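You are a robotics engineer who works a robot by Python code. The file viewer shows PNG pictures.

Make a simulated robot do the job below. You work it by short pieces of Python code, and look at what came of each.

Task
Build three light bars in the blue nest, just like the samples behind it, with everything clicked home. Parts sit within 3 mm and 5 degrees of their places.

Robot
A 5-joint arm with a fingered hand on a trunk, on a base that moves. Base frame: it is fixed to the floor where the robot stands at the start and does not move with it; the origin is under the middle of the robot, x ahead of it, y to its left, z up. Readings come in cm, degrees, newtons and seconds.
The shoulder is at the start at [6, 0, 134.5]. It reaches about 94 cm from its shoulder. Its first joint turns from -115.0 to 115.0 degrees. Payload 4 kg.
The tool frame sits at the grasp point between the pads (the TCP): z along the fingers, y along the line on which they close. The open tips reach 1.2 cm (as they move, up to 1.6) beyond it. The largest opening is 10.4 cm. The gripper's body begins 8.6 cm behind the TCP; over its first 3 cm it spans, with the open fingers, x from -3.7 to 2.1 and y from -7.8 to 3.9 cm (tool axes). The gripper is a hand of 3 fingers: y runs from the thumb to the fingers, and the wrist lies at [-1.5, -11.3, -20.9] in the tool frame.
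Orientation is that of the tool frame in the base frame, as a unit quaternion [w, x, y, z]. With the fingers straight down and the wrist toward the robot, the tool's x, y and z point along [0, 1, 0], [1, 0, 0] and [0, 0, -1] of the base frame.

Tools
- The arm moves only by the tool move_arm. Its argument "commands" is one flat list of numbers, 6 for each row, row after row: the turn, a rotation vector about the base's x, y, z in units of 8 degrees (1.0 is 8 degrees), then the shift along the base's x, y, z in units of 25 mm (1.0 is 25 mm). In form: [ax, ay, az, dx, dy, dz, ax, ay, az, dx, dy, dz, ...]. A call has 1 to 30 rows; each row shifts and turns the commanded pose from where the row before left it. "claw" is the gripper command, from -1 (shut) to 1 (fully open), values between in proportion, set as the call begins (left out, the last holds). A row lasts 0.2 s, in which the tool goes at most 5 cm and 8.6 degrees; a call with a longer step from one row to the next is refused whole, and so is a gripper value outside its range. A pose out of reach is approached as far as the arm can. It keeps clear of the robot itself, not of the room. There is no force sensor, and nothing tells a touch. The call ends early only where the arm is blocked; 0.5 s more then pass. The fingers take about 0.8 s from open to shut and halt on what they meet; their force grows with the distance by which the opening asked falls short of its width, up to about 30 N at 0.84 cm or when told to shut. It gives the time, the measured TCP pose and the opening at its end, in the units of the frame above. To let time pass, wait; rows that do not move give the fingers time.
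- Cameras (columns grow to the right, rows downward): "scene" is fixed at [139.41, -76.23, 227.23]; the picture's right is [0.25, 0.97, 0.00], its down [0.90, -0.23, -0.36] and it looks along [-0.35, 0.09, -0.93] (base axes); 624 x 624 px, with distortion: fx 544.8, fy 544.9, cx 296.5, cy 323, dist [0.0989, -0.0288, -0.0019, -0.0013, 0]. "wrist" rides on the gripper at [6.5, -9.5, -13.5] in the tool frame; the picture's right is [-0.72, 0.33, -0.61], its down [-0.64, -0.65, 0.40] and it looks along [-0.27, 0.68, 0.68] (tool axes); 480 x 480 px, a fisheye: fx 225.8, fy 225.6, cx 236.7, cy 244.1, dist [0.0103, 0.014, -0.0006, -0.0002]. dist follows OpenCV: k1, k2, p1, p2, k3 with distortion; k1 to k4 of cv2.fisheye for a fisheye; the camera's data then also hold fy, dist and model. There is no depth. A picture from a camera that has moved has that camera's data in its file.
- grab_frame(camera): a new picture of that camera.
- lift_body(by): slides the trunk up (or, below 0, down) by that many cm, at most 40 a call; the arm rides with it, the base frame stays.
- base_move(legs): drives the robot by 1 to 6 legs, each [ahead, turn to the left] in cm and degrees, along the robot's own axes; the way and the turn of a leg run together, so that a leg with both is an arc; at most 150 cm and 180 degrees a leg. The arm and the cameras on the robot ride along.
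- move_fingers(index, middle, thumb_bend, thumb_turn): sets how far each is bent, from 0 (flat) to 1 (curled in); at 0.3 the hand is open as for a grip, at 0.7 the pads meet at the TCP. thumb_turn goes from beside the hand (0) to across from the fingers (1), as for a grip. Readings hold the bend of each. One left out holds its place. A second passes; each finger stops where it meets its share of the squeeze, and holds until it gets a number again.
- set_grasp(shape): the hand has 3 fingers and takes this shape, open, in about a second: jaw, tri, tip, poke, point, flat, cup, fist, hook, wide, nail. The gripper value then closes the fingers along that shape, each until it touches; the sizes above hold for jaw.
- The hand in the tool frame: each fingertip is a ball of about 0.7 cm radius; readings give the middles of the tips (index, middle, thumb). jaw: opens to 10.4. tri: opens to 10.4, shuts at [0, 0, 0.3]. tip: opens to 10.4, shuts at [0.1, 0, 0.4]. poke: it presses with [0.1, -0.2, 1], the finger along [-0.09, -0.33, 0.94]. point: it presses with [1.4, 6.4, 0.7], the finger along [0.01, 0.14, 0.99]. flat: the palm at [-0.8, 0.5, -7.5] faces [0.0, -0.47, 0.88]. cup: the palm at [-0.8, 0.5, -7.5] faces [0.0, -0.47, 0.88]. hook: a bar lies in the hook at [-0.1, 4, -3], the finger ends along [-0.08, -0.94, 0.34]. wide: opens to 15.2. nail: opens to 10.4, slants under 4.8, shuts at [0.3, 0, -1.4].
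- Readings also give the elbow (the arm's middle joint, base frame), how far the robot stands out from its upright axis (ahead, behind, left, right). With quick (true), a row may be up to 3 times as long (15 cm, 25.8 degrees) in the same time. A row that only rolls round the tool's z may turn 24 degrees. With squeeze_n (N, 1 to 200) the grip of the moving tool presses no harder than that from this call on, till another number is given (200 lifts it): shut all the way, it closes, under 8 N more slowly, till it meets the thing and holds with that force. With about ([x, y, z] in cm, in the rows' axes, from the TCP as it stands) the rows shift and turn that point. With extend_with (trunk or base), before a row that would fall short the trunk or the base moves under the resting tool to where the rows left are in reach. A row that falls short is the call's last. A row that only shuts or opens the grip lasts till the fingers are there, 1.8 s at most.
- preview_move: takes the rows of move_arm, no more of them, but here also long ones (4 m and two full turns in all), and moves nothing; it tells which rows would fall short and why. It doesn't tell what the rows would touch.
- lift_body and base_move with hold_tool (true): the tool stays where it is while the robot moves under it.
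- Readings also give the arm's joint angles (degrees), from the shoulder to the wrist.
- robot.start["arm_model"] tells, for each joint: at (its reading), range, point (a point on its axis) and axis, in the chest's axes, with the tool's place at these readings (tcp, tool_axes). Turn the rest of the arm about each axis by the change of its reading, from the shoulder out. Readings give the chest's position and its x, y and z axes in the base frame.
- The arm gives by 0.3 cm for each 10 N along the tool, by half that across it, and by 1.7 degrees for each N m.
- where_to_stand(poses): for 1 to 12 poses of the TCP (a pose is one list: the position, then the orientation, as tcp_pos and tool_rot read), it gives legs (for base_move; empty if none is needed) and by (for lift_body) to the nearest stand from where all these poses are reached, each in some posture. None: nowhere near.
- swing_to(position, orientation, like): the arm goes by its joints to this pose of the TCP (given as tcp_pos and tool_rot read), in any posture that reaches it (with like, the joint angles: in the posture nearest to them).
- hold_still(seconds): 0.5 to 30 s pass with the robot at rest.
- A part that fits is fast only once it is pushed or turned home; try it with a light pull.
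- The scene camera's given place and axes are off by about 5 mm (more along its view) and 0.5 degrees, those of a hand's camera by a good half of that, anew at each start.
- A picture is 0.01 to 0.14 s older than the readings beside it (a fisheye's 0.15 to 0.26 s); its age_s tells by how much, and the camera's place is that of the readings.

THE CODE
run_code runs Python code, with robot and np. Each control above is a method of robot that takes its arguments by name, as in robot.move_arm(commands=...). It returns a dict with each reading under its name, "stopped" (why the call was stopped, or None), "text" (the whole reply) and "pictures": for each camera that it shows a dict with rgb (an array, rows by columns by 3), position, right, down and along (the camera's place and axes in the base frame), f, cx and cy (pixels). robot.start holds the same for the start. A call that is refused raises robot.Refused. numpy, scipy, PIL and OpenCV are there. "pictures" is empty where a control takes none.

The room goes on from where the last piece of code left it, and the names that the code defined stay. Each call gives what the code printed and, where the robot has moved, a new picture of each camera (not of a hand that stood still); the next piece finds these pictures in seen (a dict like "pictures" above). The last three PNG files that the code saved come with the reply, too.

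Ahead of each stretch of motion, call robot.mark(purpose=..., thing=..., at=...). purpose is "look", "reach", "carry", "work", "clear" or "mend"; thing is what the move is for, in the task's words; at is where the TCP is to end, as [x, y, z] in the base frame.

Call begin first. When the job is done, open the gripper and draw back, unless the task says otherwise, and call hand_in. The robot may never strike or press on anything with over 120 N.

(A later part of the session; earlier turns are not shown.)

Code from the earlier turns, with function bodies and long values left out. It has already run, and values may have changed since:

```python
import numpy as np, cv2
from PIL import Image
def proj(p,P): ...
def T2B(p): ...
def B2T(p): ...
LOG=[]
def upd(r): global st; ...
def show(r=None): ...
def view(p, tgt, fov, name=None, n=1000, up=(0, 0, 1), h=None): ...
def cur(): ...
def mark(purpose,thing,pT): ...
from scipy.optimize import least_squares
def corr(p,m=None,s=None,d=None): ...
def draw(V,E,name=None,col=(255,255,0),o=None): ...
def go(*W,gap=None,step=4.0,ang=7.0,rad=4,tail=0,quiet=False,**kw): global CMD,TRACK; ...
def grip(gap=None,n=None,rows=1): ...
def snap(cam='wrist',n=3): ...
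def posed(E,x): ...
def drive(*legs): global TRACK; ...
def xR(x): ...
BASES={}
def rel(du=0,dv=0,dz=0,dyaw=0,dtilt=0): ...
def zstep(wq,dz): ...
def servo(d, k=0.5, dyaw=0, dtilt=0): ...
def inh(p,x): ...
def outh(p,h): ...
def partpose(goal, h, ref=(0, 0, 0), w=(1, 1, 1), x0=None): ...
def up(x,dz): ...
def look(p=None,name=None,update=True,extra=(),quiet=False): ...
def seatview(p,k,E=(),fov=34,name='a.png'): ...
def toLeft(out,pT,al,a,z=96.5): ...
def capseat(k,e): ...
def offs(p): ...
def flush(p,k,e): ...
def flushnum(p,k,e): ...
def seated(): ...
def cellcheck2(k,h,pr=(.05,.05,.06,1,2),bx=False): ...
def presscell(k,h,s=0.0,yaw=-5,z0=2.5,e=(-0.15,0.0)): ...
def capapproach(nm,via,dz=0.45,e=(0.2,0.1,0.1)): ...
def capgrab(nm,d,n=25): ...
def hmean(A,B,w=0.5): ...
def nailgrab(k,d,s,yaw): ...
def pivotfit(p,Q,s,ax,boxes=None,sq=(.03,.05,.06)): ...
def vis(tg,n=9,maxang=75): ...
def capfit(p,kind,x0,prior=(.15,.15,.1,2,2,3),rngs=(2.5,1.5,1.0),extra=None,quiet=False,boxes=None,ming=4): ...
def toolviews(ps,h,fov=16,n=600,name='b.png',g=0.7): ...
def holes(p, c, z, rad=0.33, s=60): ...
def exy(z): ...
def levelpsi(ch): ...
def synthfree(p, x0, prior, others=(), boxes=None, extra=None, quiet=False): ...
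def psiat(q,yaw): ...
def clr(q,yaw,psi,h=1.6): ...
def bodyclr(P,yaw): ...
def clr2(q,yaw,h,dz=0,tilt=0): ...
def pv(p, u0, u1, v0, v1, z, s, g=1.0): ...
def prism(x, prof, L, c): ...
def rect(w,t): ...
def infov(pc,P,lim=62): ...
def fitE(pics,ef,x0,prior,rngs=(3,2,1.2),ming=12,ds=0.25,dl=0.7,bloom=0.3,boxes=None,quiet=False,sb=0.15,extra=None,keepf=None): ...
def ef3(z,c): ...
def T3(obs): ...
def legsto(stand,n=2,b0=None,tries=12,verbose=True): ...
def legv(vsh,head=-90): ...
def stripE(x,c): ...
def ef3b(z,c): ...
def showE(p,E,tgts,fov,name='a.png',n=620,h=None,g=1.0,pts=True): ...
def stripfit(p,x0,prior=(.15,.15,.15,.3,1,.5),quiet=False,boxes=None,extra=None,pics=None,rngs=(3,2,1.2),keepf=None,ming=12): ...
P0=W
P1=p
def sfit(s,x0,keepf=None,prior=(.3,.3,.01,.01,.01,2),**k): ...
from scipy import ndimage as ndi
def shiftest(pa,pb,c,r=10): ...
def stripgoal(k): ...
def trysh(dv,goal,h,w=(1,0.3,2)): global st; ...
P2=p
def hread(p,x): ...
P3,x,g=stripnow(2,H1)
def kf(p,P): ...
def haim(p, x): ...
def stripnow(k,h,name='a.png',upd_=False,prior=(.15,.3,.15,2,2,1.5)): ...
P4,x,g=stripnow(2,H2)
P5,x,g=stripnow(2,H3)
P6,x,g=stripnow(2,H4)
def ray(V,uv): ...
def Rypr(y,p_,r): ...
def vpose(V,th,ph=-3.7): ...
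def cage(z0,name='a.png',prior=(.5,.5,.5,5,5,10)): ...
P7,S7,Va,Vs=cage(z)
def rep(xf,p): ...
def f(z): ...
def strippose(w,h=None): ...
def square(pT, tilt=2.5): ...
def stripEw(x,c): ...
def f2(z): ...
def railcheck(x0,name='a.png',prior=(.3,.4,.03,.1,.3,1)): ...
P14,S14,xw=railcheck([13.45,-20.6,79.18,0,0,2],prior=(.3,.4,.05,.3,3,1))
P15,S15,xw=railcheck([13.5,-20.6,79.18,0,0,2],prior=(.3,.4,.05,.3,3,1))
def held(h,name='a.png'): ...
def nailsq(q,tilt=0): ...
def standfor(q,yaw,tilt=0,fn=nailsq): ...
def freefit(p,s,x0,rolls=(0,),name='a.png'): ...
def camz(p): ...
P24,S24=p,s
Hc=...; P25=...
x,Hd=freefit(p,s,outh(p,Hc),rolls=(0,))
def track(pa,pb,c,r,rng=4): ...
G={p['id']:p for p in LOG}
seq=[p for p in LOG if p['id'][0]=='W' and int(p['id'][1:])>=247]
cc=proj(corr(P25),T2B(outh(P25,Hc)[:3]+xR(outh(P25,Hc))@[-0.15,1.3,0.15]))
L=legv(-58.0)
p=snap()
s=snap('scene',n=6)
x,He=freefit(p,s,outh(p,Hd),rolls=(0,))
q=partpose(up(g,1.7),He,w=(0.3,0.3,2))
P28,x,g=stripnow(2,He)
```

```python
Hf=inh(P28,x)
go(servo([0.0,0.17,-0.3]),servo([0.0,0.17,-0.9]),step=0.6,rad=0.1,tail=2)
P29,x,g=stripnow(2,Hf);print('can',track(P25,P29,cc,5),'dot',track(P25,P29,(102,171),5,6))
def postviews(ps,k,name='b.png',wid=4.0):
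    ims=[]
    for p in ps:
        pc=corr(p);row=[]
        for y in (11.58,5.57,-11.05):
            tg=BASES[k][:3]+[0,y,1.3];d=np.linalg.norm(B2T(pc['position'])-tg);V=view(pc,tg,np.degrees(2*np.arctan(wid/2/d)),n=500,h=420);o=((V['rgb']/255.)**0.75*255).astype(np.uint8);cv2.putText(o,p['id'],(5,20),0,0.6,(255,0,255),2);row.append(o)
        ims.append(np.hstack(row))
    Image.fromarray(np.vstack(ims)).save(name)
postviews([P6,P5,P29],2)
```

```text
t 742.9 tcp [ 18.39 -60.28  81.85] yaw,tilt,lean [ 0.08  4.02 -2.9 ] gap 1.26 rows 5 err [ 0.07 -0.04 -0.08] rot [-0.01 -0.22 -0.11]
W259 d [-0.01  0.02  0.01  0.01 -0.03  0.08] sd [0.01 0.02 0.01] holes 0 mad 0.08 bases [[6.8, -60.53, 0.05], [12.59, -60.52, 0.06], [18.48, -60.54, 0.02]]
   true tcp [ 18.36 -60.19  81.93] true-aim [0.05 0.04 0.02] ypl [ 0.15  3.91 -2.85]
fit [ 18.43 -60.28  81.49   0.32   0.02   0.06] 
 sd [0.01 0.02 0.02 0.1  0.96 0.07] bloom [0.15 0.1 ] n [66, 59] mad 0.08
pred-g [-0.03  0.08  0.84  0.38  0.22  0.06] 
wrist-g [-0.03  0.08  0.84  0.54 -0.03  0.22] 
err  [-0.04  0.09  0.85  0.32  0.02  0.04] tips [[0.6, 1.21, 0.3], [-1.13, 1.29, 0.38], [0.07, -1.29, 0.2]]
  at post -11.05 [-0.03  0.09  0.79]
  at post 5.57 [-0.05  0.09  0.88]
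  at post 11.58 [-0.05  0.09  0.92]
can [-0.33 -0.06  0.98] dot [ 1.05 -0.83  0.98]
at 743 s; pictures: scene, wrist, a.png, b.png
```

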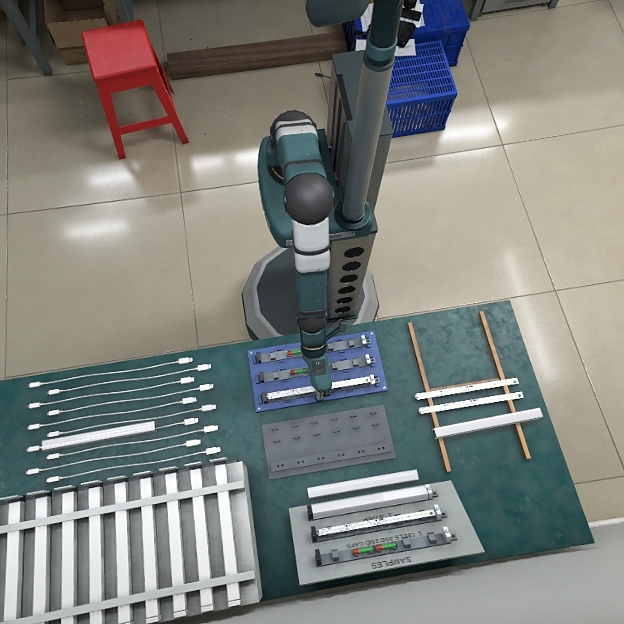

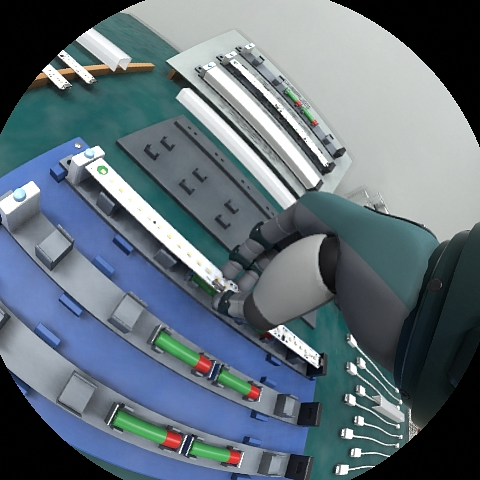

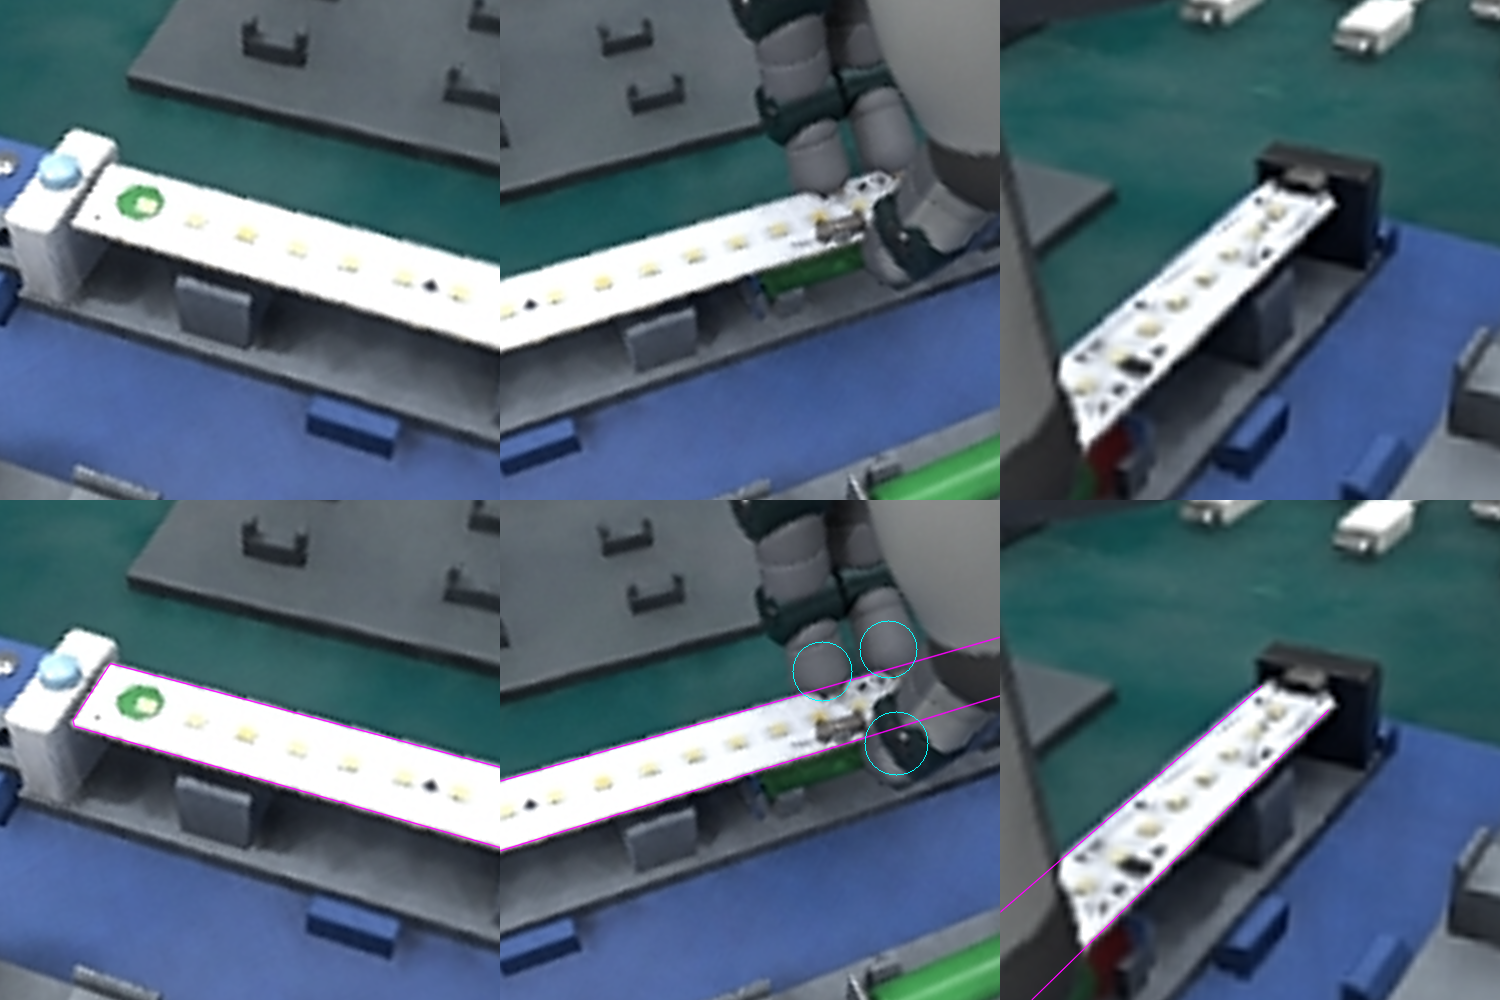

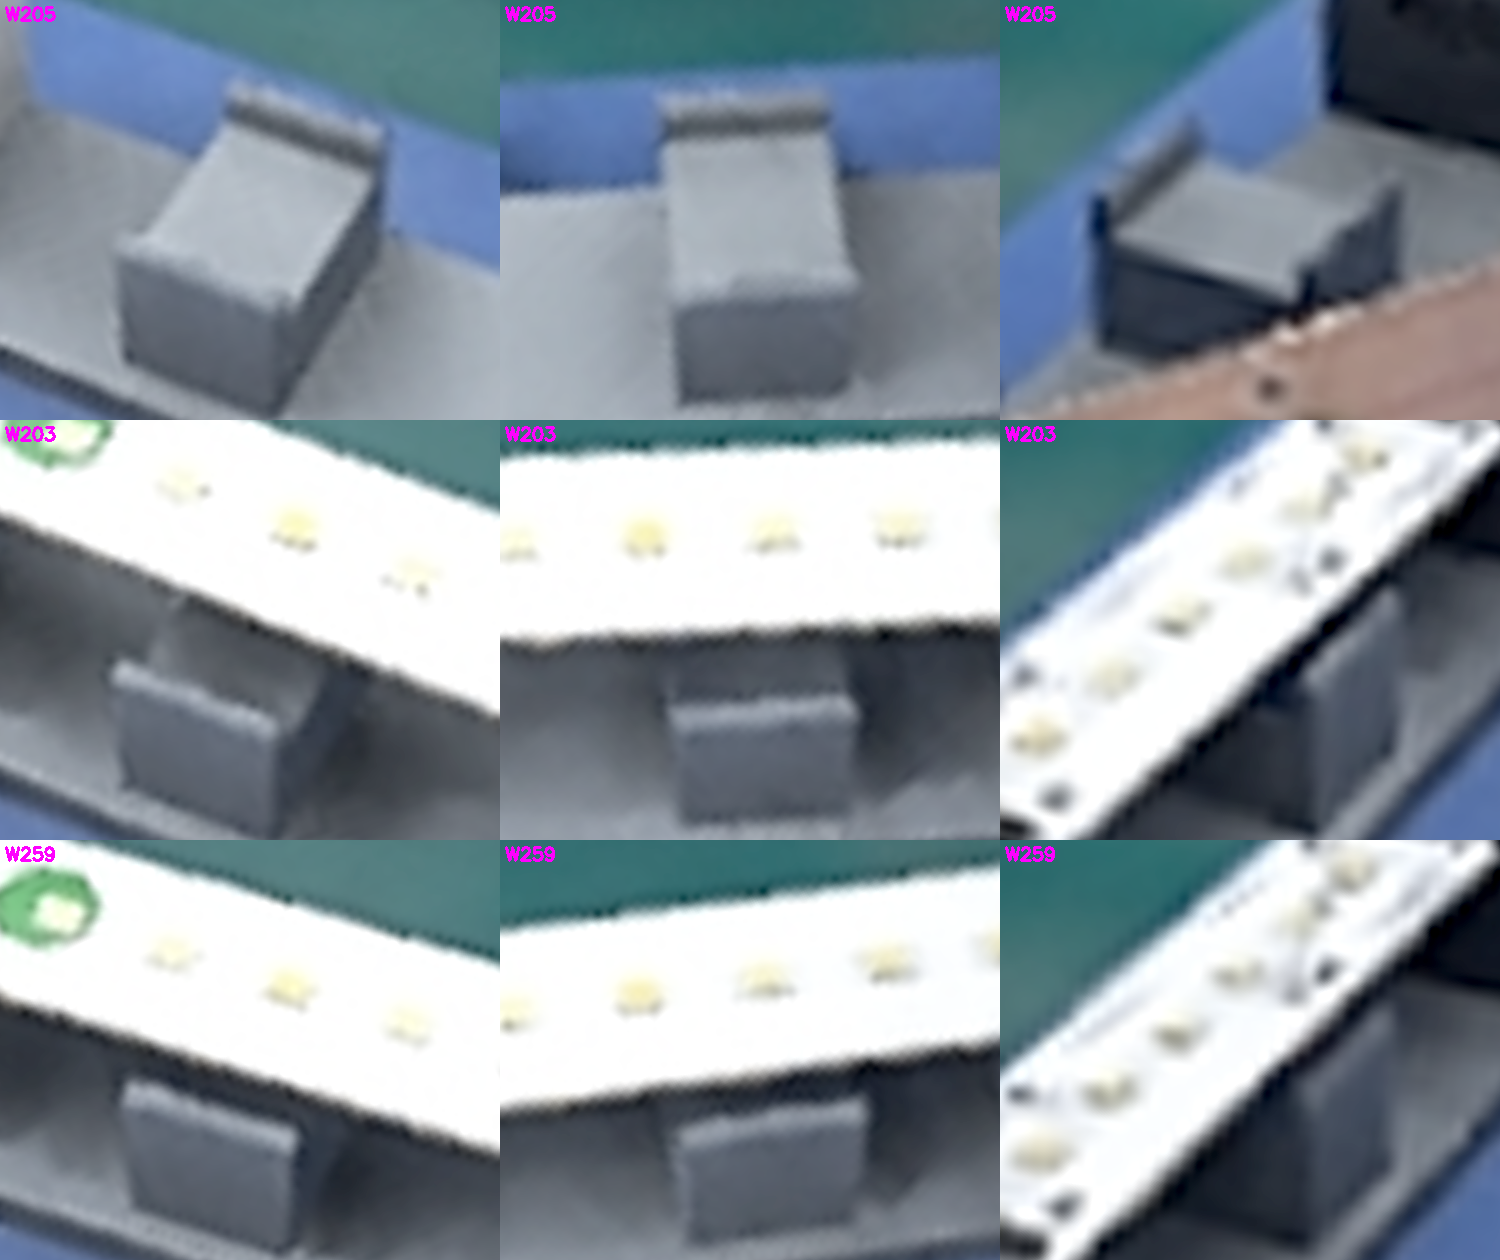

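```python
Hg=inh(P29,x)
go(rel(du=0.04,dv=-0.04,dz=-0.45),step=0.25,tail=2)
P30,x,g=stripnow(2,Hg);print('can',track(P25,P30,cc,5),'dot',track(P25,P30,(102,171),5,6))
e=x-g
if abs(e[0])<0.12 and abs(e[5])<0.5 and e[2]<0.6:
    mark('clear','LED strip',B2T(cur()[0]))
    grip(2.2,rows=3)
    P31,x,g=stripnow(2,inh(P30,x-[0,0,0.2,0,0,0]),prior=(.15,.3,.3,2,4,1.5))
postviews(LOG[-6::2],2)
```

```text
t 744.0 tcp [ 18.3  -60.38  81.47] yaw,tilt,lean [ 0.08  4.02 -2.9 ] gap 1.27 rows 5 err [-0.06 -0.11  0.  ] rot [ 0.01 -0.22 -0.11]
W261 d [-0.04 -0.05  0.02  0.02 -0.    0.14] sd [0.01 0.02 0.01] holes 0 mad 0.07 bases [[6.79, -60.53, 0.05], [12.58, -60.52, 0.01], [18.47, -60.52, -0.01]]
   true tcp [ 18.39 -60.26  81.5 ] true-aim [0.05 0.01 0.03] ypl [ 0.12  3.86 -2.83]
fit [ 18.47 -60.36  81.06   0.32   0.23  -0.03] 
 sd [0.01 0.02 0.02 0.1  0.95 0.07] bloom [0.15 0.12] n [67, 60] mad 0.08
pred-g [-0.    0.01  0.42  0.35  0.07  0.04] 
wrist-g [ 0.   -0.03  0.42  0.56  0.12  0.18] 
err  [-0.   -0.    0.42  0.32  0.23 -0.02] tips [[0.7, 1.26, 0.28], [-1.06, 1.31, 0.25], [0.09, -1.35, 0.23]]
  at post -11.05 [-0.   -0.    0.36]
  at post 5.57 [ 0.   -0.    0.45]
  at post 11.58 [ 0.   -0.    0.48]
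can [-0.35 -0.07  0.98] dot [ 1.21 -0.89  0.99]
t 745.4 tcp [ 18.3  -60.38  81.48] [ 0.08  4.02 -2.9 ] gap 2.24 bend [0.62, 0.62, 0.61, 1.0] tips [[0.63, 1.85, 0.41], [-1.14, 1.83, 0.37], [0.02, -1.82, 0.3]]
W263 d [-0.02 -0.08  0.04 -0.01 -0.03  0.12] sd [0.01 0.02 0.01] holes 0 mad 0.06 bases [[6.79, -60.53, 0.06], [12.59, -60.53, -0.0], [18.47, -60.54, -0.06]]
   true tcp [ 18.4  -60.29  81.53] true-aim [ 0.05 -0.02  0.06] ypl [ 0.1   3.89 -2.86]
fit [ 18.05 -60.37  81.02   0.75   3.7   -0.5 ] 
 sd [0.03 0.05 0.04 0.24 1.55 0.21] bloom [0.15 0.11] n [30, 27] mad 0.37
pred-g [ 0.   -0.02  0.25  0.29  0.2   0.01] 
wrist-g [-0.16  0.03  0.12  1.55  0.82  0.57] 
err  [-0.43 -0.01  0.38  0.75  3.7  -0.44] tips [[0.63, 1.85, 0.41], [-1.14, 1.83, 0.37], [0.02, -1.82, 0.3]]
  at post -11.05 [-0.52 -0.    0.23]
  at post 5.57 [-0.38 -0.01  0.45]
  at post 11.58 [-0.33 -0.01  0.52]
at 745 s; pictures: scene, wrist, a.png, b.png
```

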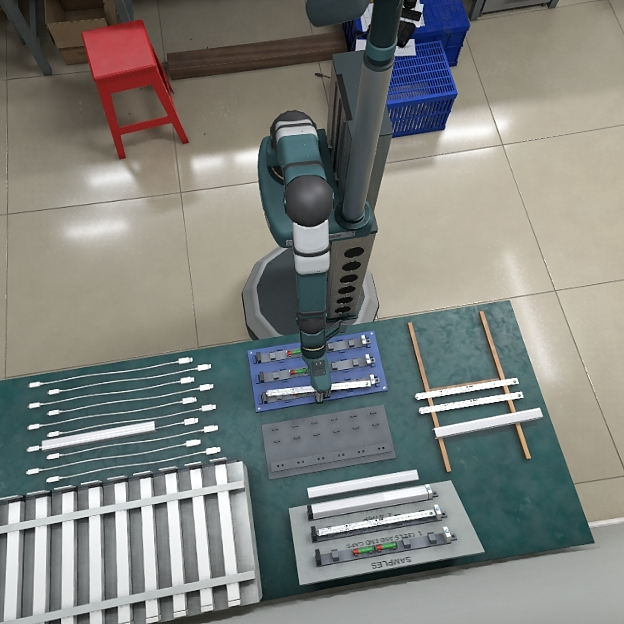

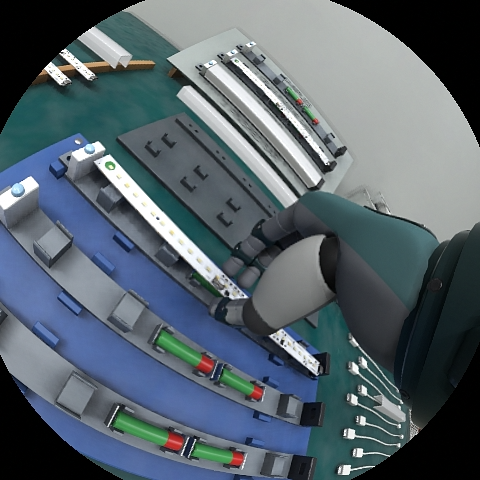

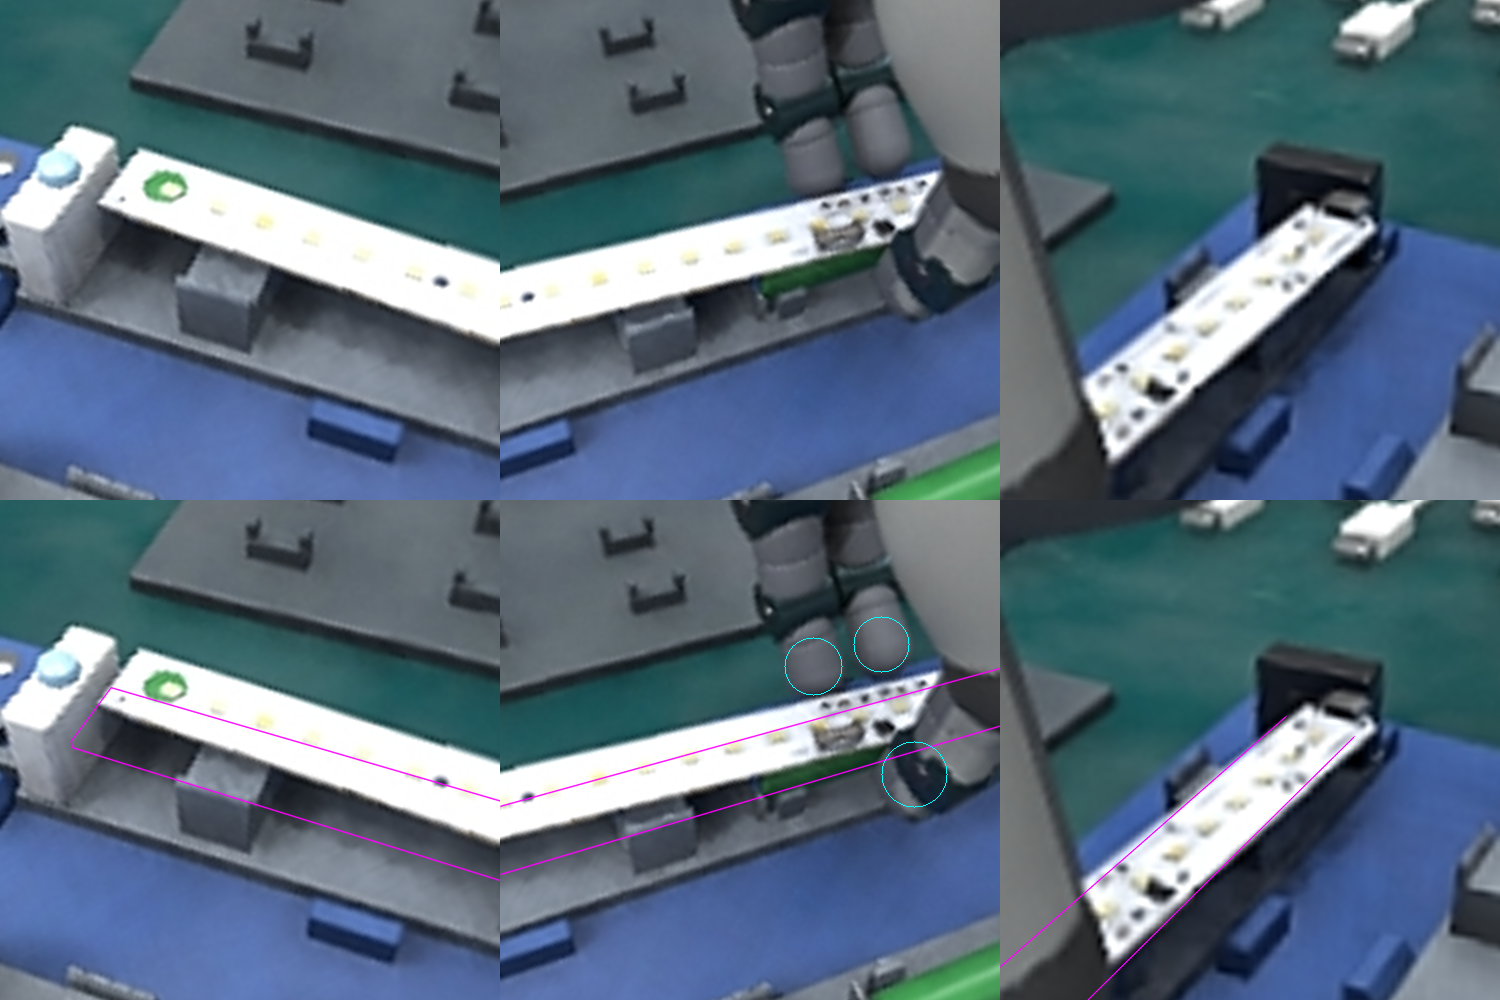

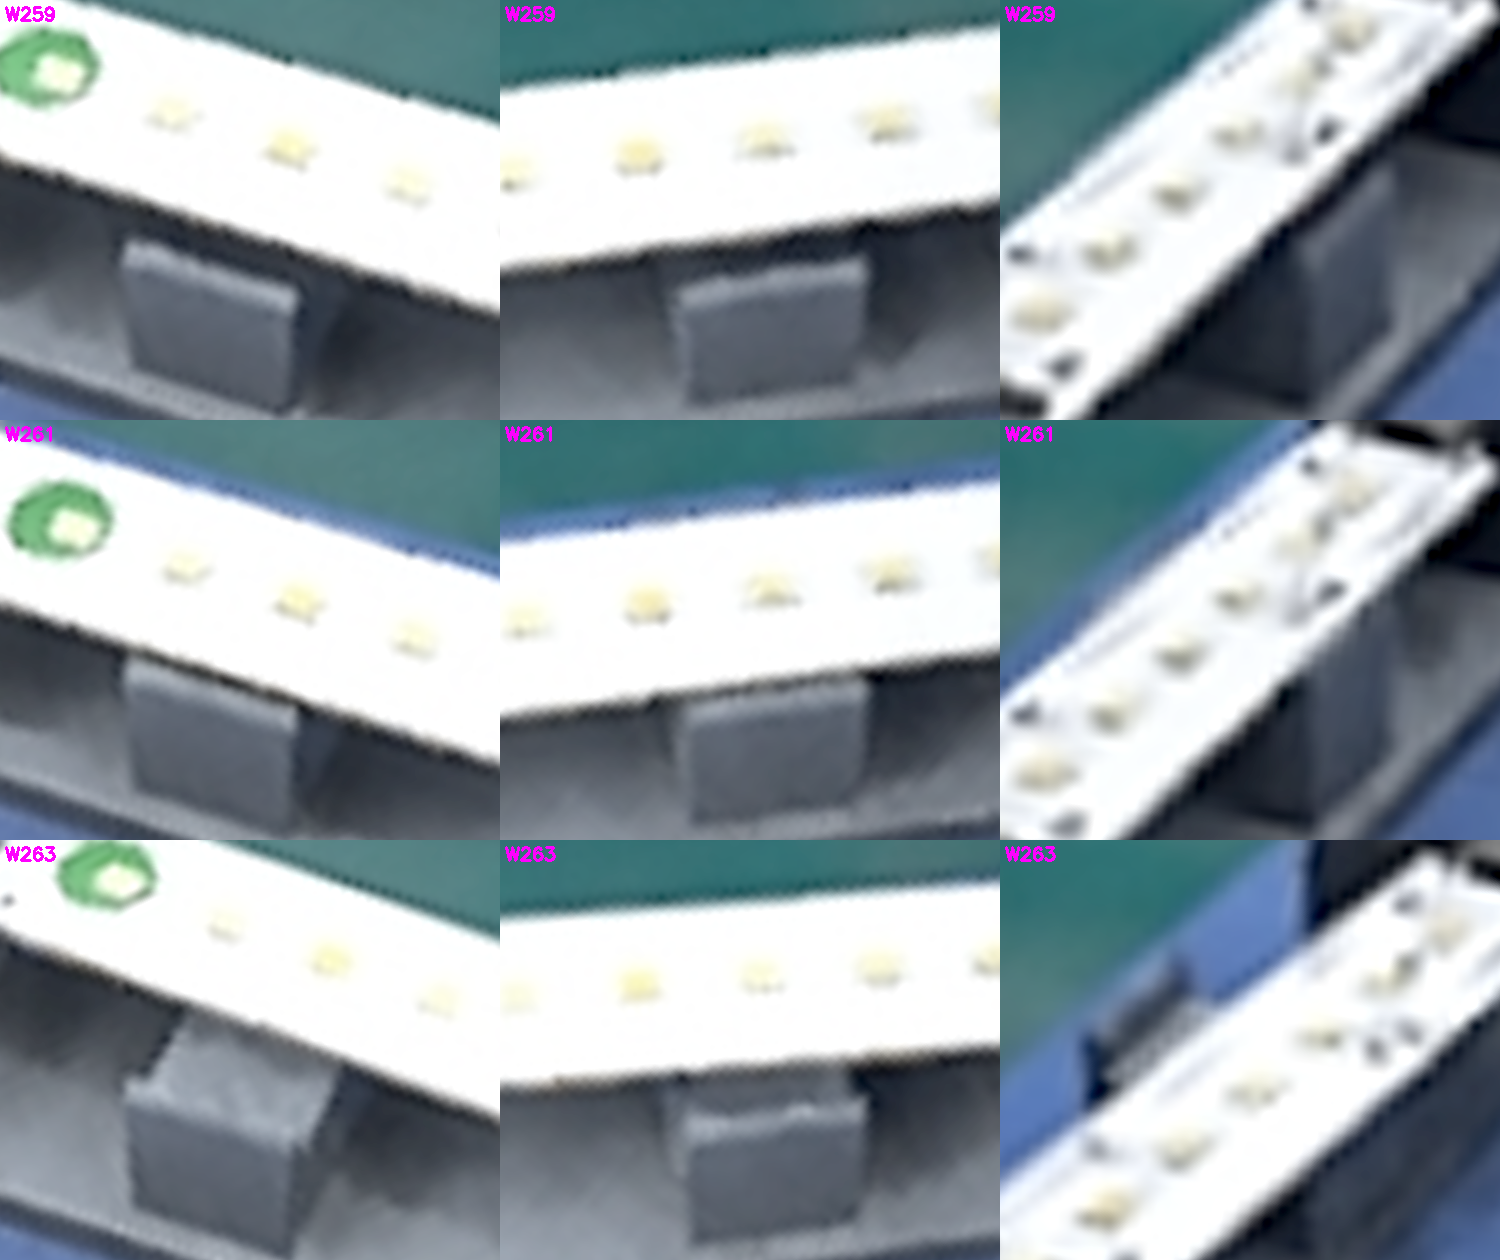

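```python
S31=LOG[-1]
x,h=freefit(P31,S31,np.array([18.45,-60.36,81.2,0,0,-3.3]),rolls=(0,8,-8))
for y in (-11.05,5.57,11.58): print('  at post',y,(x[:3]+xR(x)@[0,y-0.17,0])-(g[:3]+xR(g)@[0,y-0.17,0]))
X31=x
# post model against an unobstructed picture
def postE(k,y,fl=1.13,h1=1.45,h2=1.7,wi=0.84,wo=1.02,L=0.64,b=None):
    b=BASES[k] if b is None else b;E=[]
    for sg in(-1,1):
        for e_ in(-L,L):
            pts=[(0,fl),(wi,fl),(wi,h1),(wo,h2),(wo,0)]
            E+=[[[sg*a[0],y+e_,a[1]],[sg*c[0],y+e_,c[1]]] for a,c in zip(pts[:-1],pts[1:])]
        E+=[[[sg*a,y-L,c],[sg*a,y+L,c]] for a,c in((wi,fl),(wi,h1),(wo,h2))]
    return posed(np.array(E),b)
ims=[]
for p,k,y in((G['W189'],0,-11.05),(P7,1,11.58),(P7,0,5.57),(P7,1,5.57)):
    pc=corr(p);tg=BASES[k][:3]+[0,y,1.0];d=np.linalg.norm(B2T(pc['position'])-tg);V=view(pc,tg,np.degrees(2*np.arctan(3.4/2/d)),n=450);o=((V['rgb']/255.)**0.75*255).astype(np.uint8);ims.append(np.vstack([o,draw(V,postE(k,y),o=o.copy())]))
Image.fromarray(np.hstack(ims)).save('b.png')
```

```text
n 134 bloom [0.15 0.13] centre [ 18.47 -60.34  81.09] yaw,pitch,roll [-3.85  0.01  1.23] 
 in hand [-0.03  0.04  0.45] edges [[0.02, -0.73, 0.38], [-0.08, 0.82, 0.52]] tips [[0.63, 1.85, 0.41], [-1.14, 1.83, 0.37], [0.02, -1.82, 0.3]] gap 2.24 hand [ 0.1   3.89 -2.86]
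  at post -11.05 [-0.74  0.05  0.45]
  at post 5.57 [0.36 0.01 0.45]
  at post 11.58 [0.75 0.   0.45]
at 745 s; pictures: a.png, b.png
```

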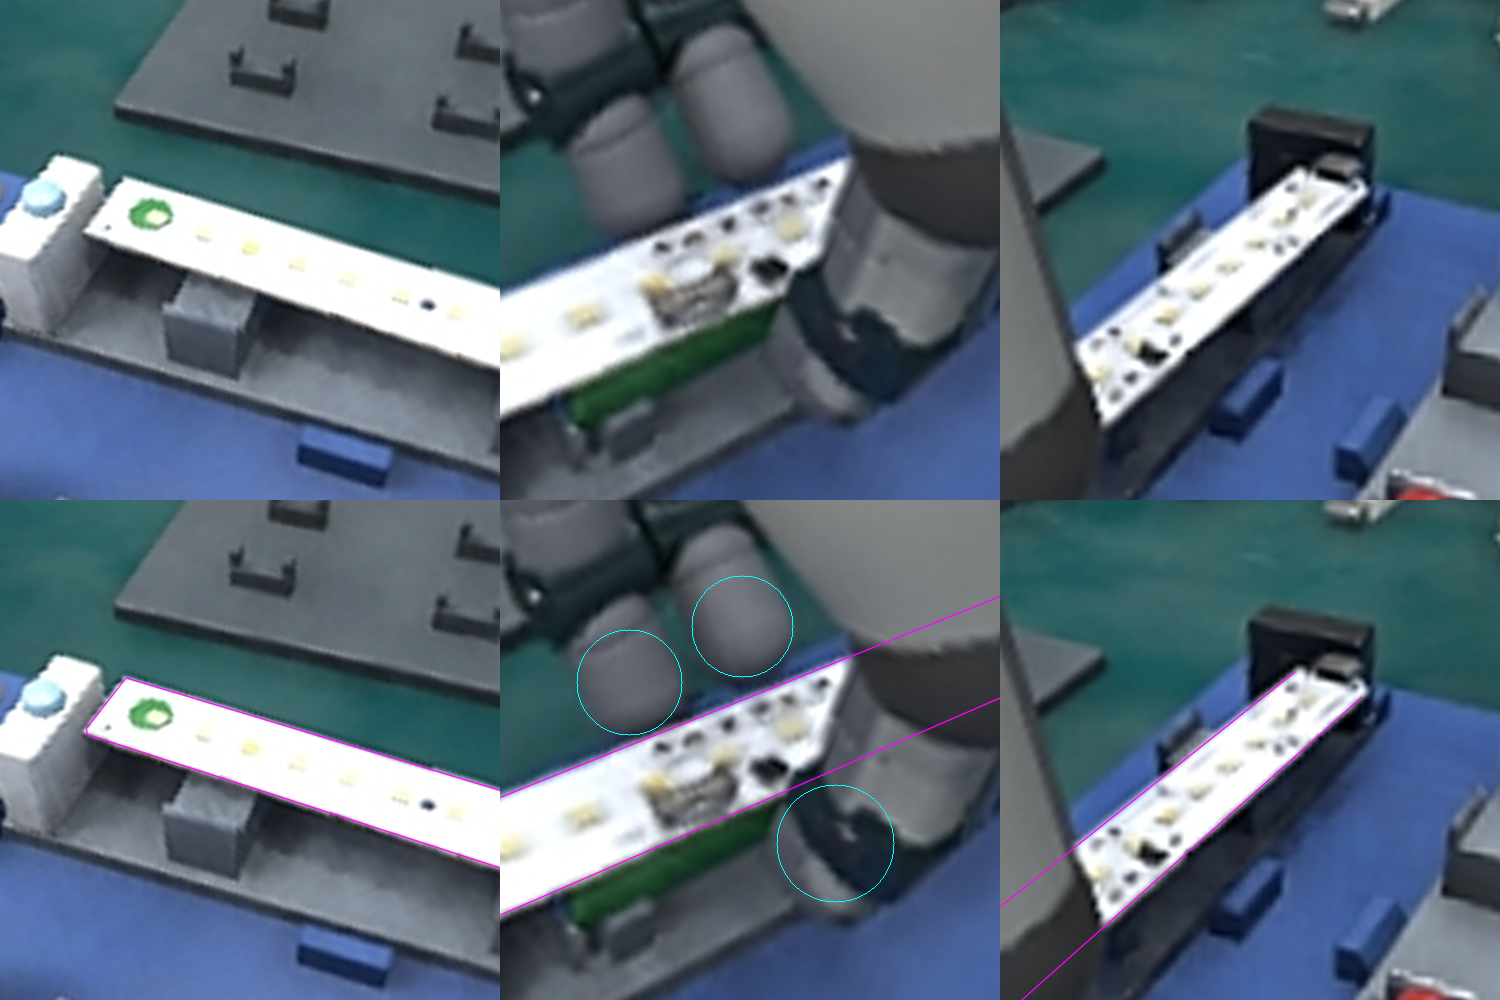

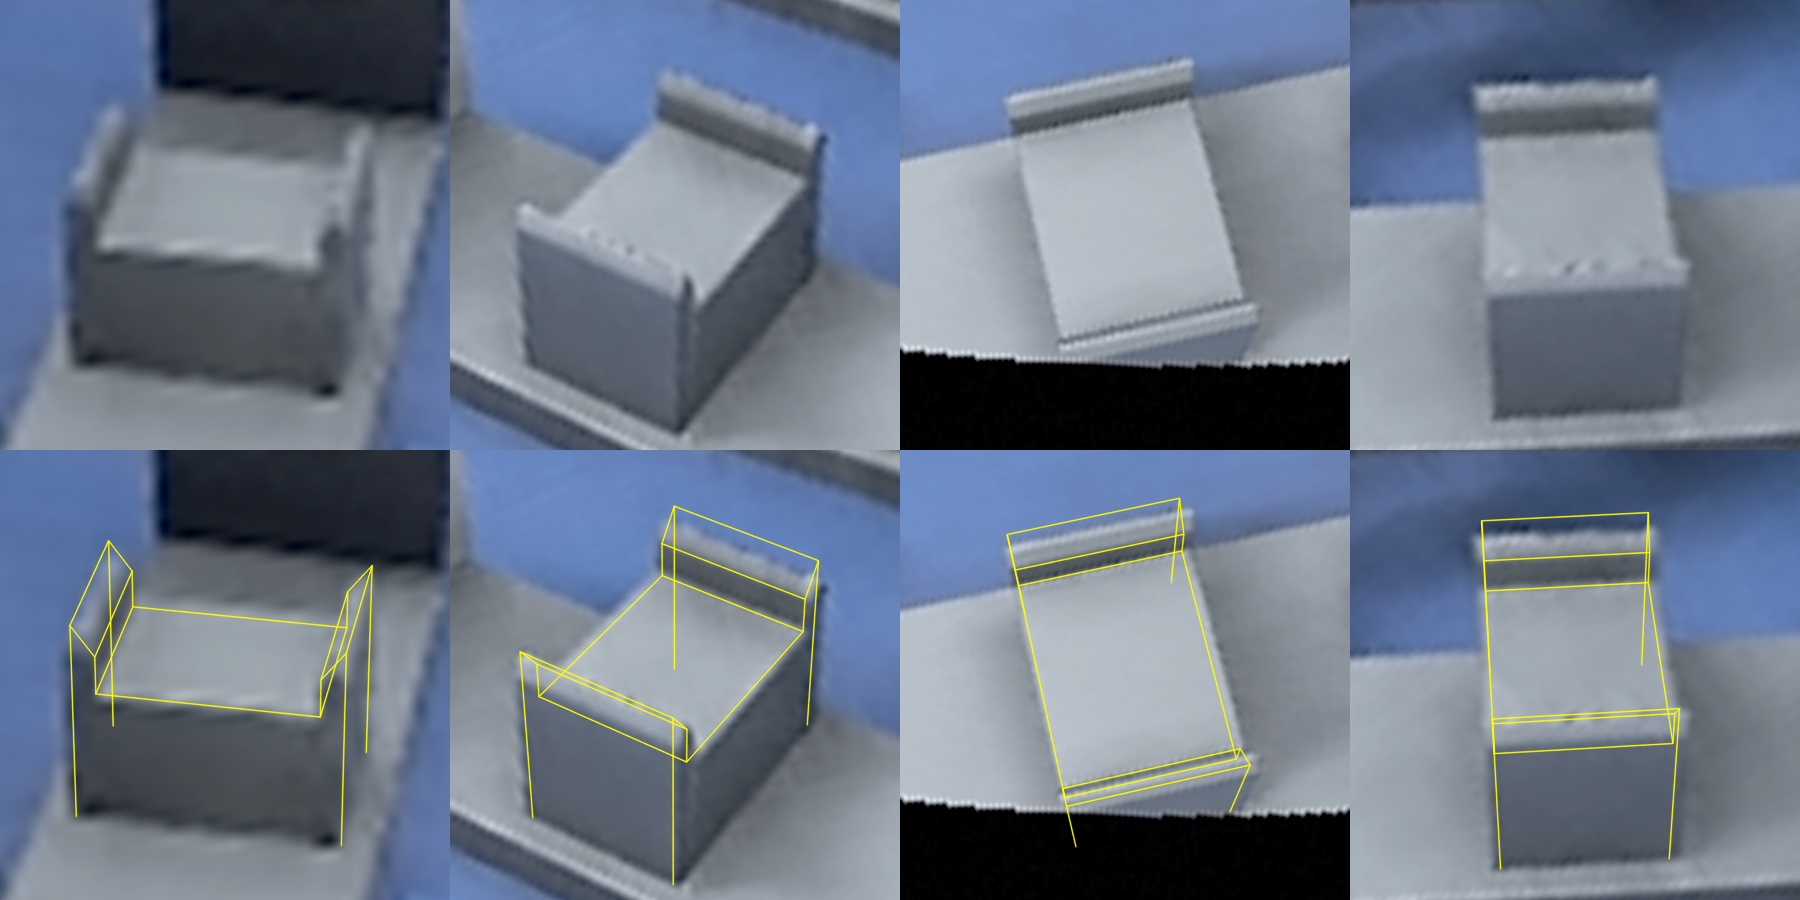

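```python
mark('mend','LED strip',B2T(cur()[0]))
grip(0.95,n=11,rows=5)
def stripat(k,x0,rolls=(0,8,-8),name='a.png'):
    p=snap();look(p,update=False,quiet=True);s=snap('scene',n=6);best=None
    g=stripgoal(k);g[:2]=p['bases'][k][:2]+[0,0.17];g[5]=p['bases'][k][5]
    cands=x0 if isinstance(x0,list) else [x0]
    for c_ in cands:
        xx=fitE([p,s],stripE,c_,(.4,.4,.3,3,8,3),bloom=0.15,sb=0.04,rngs=(6,4,3,2,1.2),keepf=kf,quiet=True);n_=len(p['pts'])+len(s['pts'])
        if best is None or n_>best[0]: best=(n_,xx)
    x,h=freefit(p,s,best[1],rolls=rolls,name=name);print('base',p['bases'][k],'err',x-g)
    for y in (-11.05,5.57,11.58): print('  at post',y,(x[:3]+xR(x)@[0,y-0.17,0])-(g[:3]+xR(g)@[0,y-0.17,0]))
    return p,x,g,h
P32,x,g,Hh=stripat(2,[X31+[0,0,0,0,0,d] for d in(0,2,4)])
```

```text
t 747.2 tcp [ 18.3  -60.39  81.48] [ 0.08  4.02 -2.9 ] gap 1.49 bend [0.66, 0.66, 0.64, 1.0] tips [[0.6, 1.23, 0.27], [-1.11, 1.32, 0.38], [0.13, -1.4, 0.26]]
n 130 bloom [0.15 0.13] centre [ 18.45 -60.34  81.13] yaw,pitch,roll [-2.4   0.14 -0.09] 
 in hand [-0.03  0.02  0.4 ] edges [[0.0, -0.75, 0.35], [-0.06, 0.8, 0.45]] tips [[0.6, 1.23, 0.27], [-1.11, 1.32, 0.38], [0.13, -1.4, 0.26]] gap 1.49 hand [ 0.11  3.9  -2.87]
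base [ 18.47 -60.49  79.43   0.     0.    -0.06] err [-0.02 -0.02  0.49  0.14 -0.1  -2.33]
  at post -11.05 [-0.48 -0.01  0.47]
  at post 5.57 [ 0.2  -0.02  0.51]
  at post 11.58 [ 0.44 -0.03  0.52]
at 747 s; pictures: scene, wrist, a.png
```

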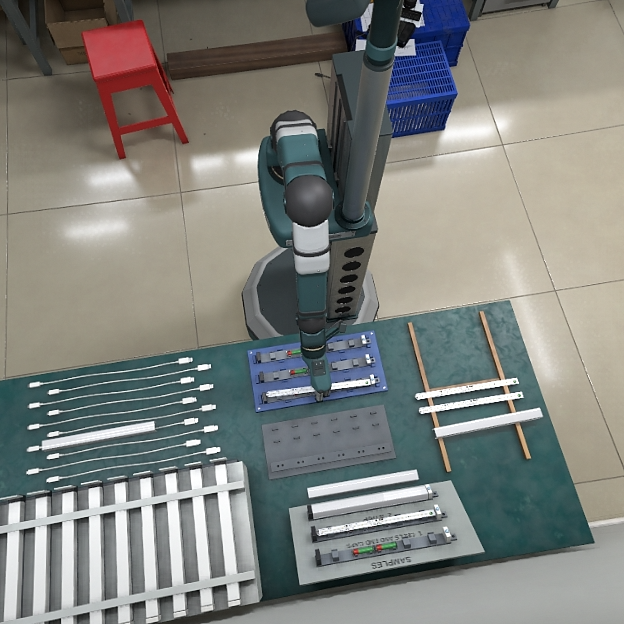

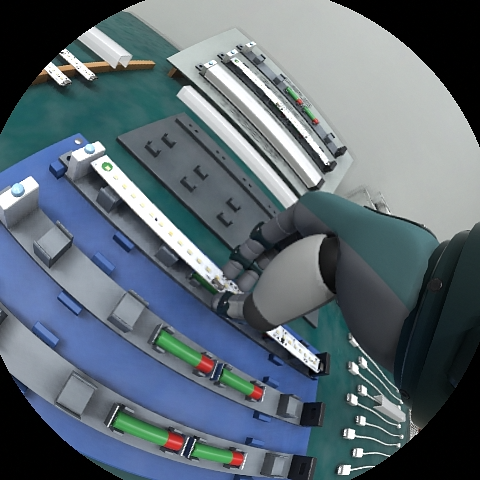

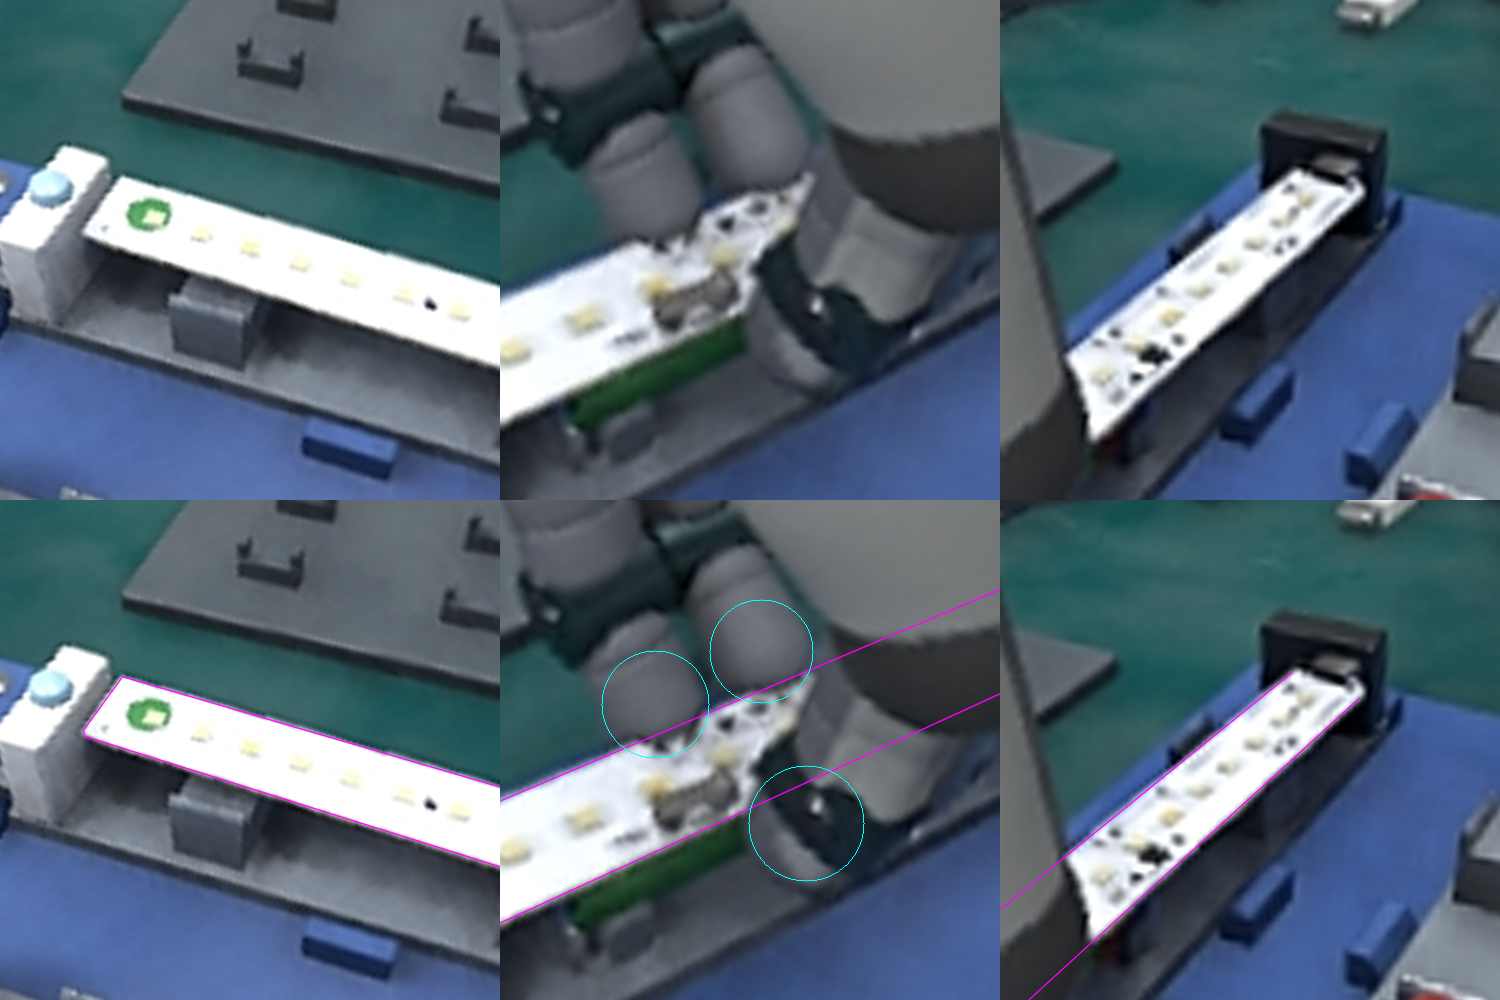

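```python
grip(n=18,rows=4)
P33,x,g,Hh=stripat(2,[x+[0,0,0,0,0,d] for d in(0,1.5,3)])
```

```text
t 748.2 tcp [ 18.3  -60.38  81.48] [ 0.08  4.02 -2.9 ] gap 1.32 bend [0.66, 0.67, 0.65, 1.0] tips [[0.51, 1.29, 0.32], [-1.1, 1.15, 0.33], [0.12, -1.33, 0.24]]
n 129 bloom [0.15 0.13] centre [ 18.46 -60.34  81.14] yaw,pitch,roll [-3.38  0.22  0.36] 
 in hand [-0.03  0.03  0.4 ] edges [[0.01, -0.74, 0.34], [-0.08, 0.81, 0.46]] tips [[0.51, 1.29, 0.32], [-1.1, 1.15, 0.33], [0.12, -1.33, 0.24]] gap 1.32 hand [ 0.1   3.89 -2.86]
base [ 18.48 -60.5   79.43   0.     0.    -0.05] err [-0.01 -0.02  0.5   0.23  0.36 -3.33]
  at post -11.05 [-0.67  0.    0.46]
  at post 5.57 [ 0.3  -0.03  0.52]
  at post 11.58 [ 0.65 -0.04  0.54]
at 748 s; pictures: scene, wrist, a.png
```

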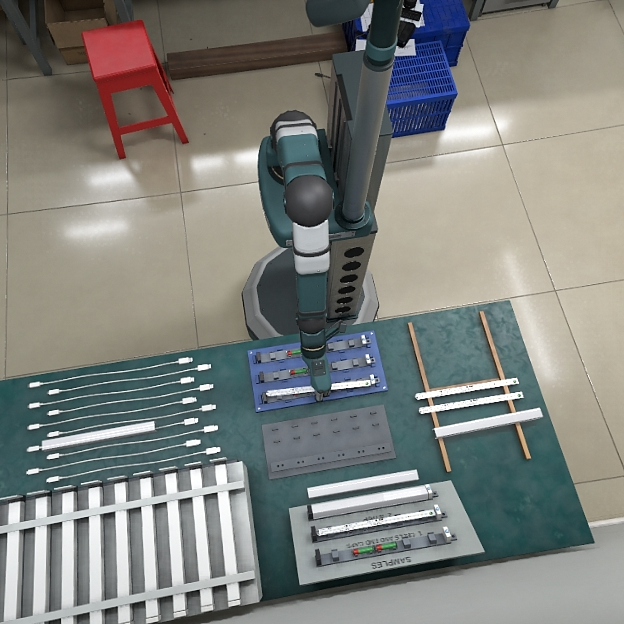

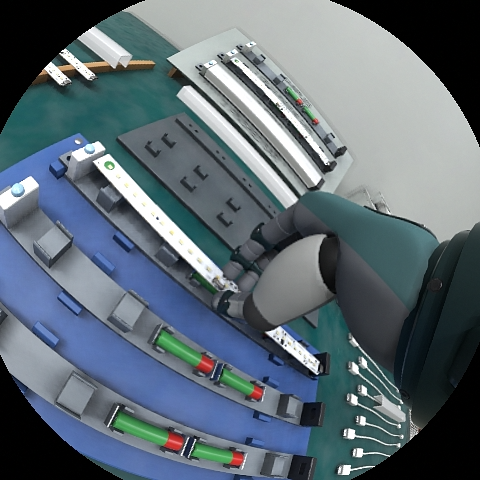

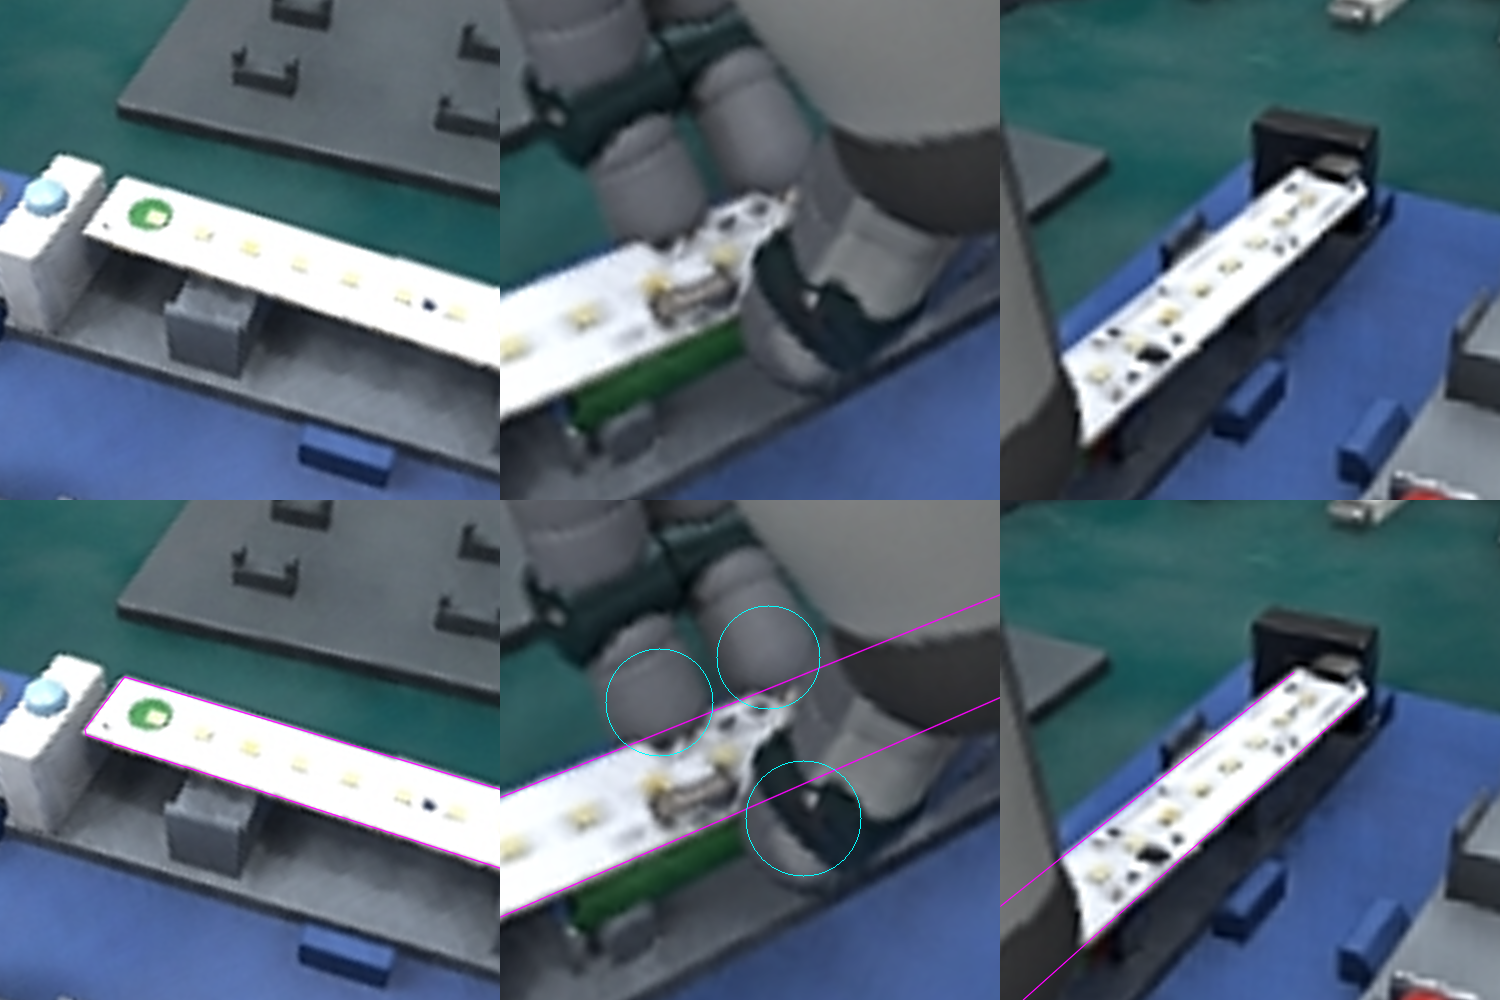

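```python
q=partpose(up(g,1.25),haim(P33,x),w=(0.02,0.3,2));print(np.round(q,2),partpose.err)
go(rel(dz=0.4),q,step=0.5,ang=1.5,rad=0.2,tail=2)
p=snap();xp=outh(p,Hh)
P34,x,g,Hh=stripat(2,[xp+[0,0,0,0,0,d] for d in(0,1.5,-1.5)],rolls=(0,))
```

```text
[ 18.33 -60.3   82.22  41.55   8.42] [-2.44  0.   -0.  ]
t 749.7 tcp [ 18.22 -60.3   82.12] yaw,tilt,lean [ 3.41  3.98 -5.45] gap 1.32 rows 7 err [-0.12 -0.01 -0.1 ] rot [ 0.12  0.25 -0.19]
n 129 bloom [0.15 0.13] centre [ 18.37 -60.31  81.77] yaw,pitch,roll [-0.14 -2.06 -0.28] 
 in hand [-0.02  0.03  0.39] edges [[0.02, -0.75, 0.34], [-0.07, 0.8, 0.45]] tips [[0.51, 1.29, 0.32], [-1.1, 1.15, 0.33], [0.12, -1.33, 0.24]] gap 1.32 hand [ 3.58  4.01 -5.48]
base [ 18.48 -60.5   79.43   0.     0.    -0.  ] err [-0.1   0.01  1.13 -2.06 -0.27 -0.13]
  at post -11.05 [-0.13  0.02  1.53]
  at post 5.57 [-0.09  0.01  0.93]
  at post 11.58 [-0.08  0.01  0.72]
at 750 s; pictures: scene, wrist, a.png
```

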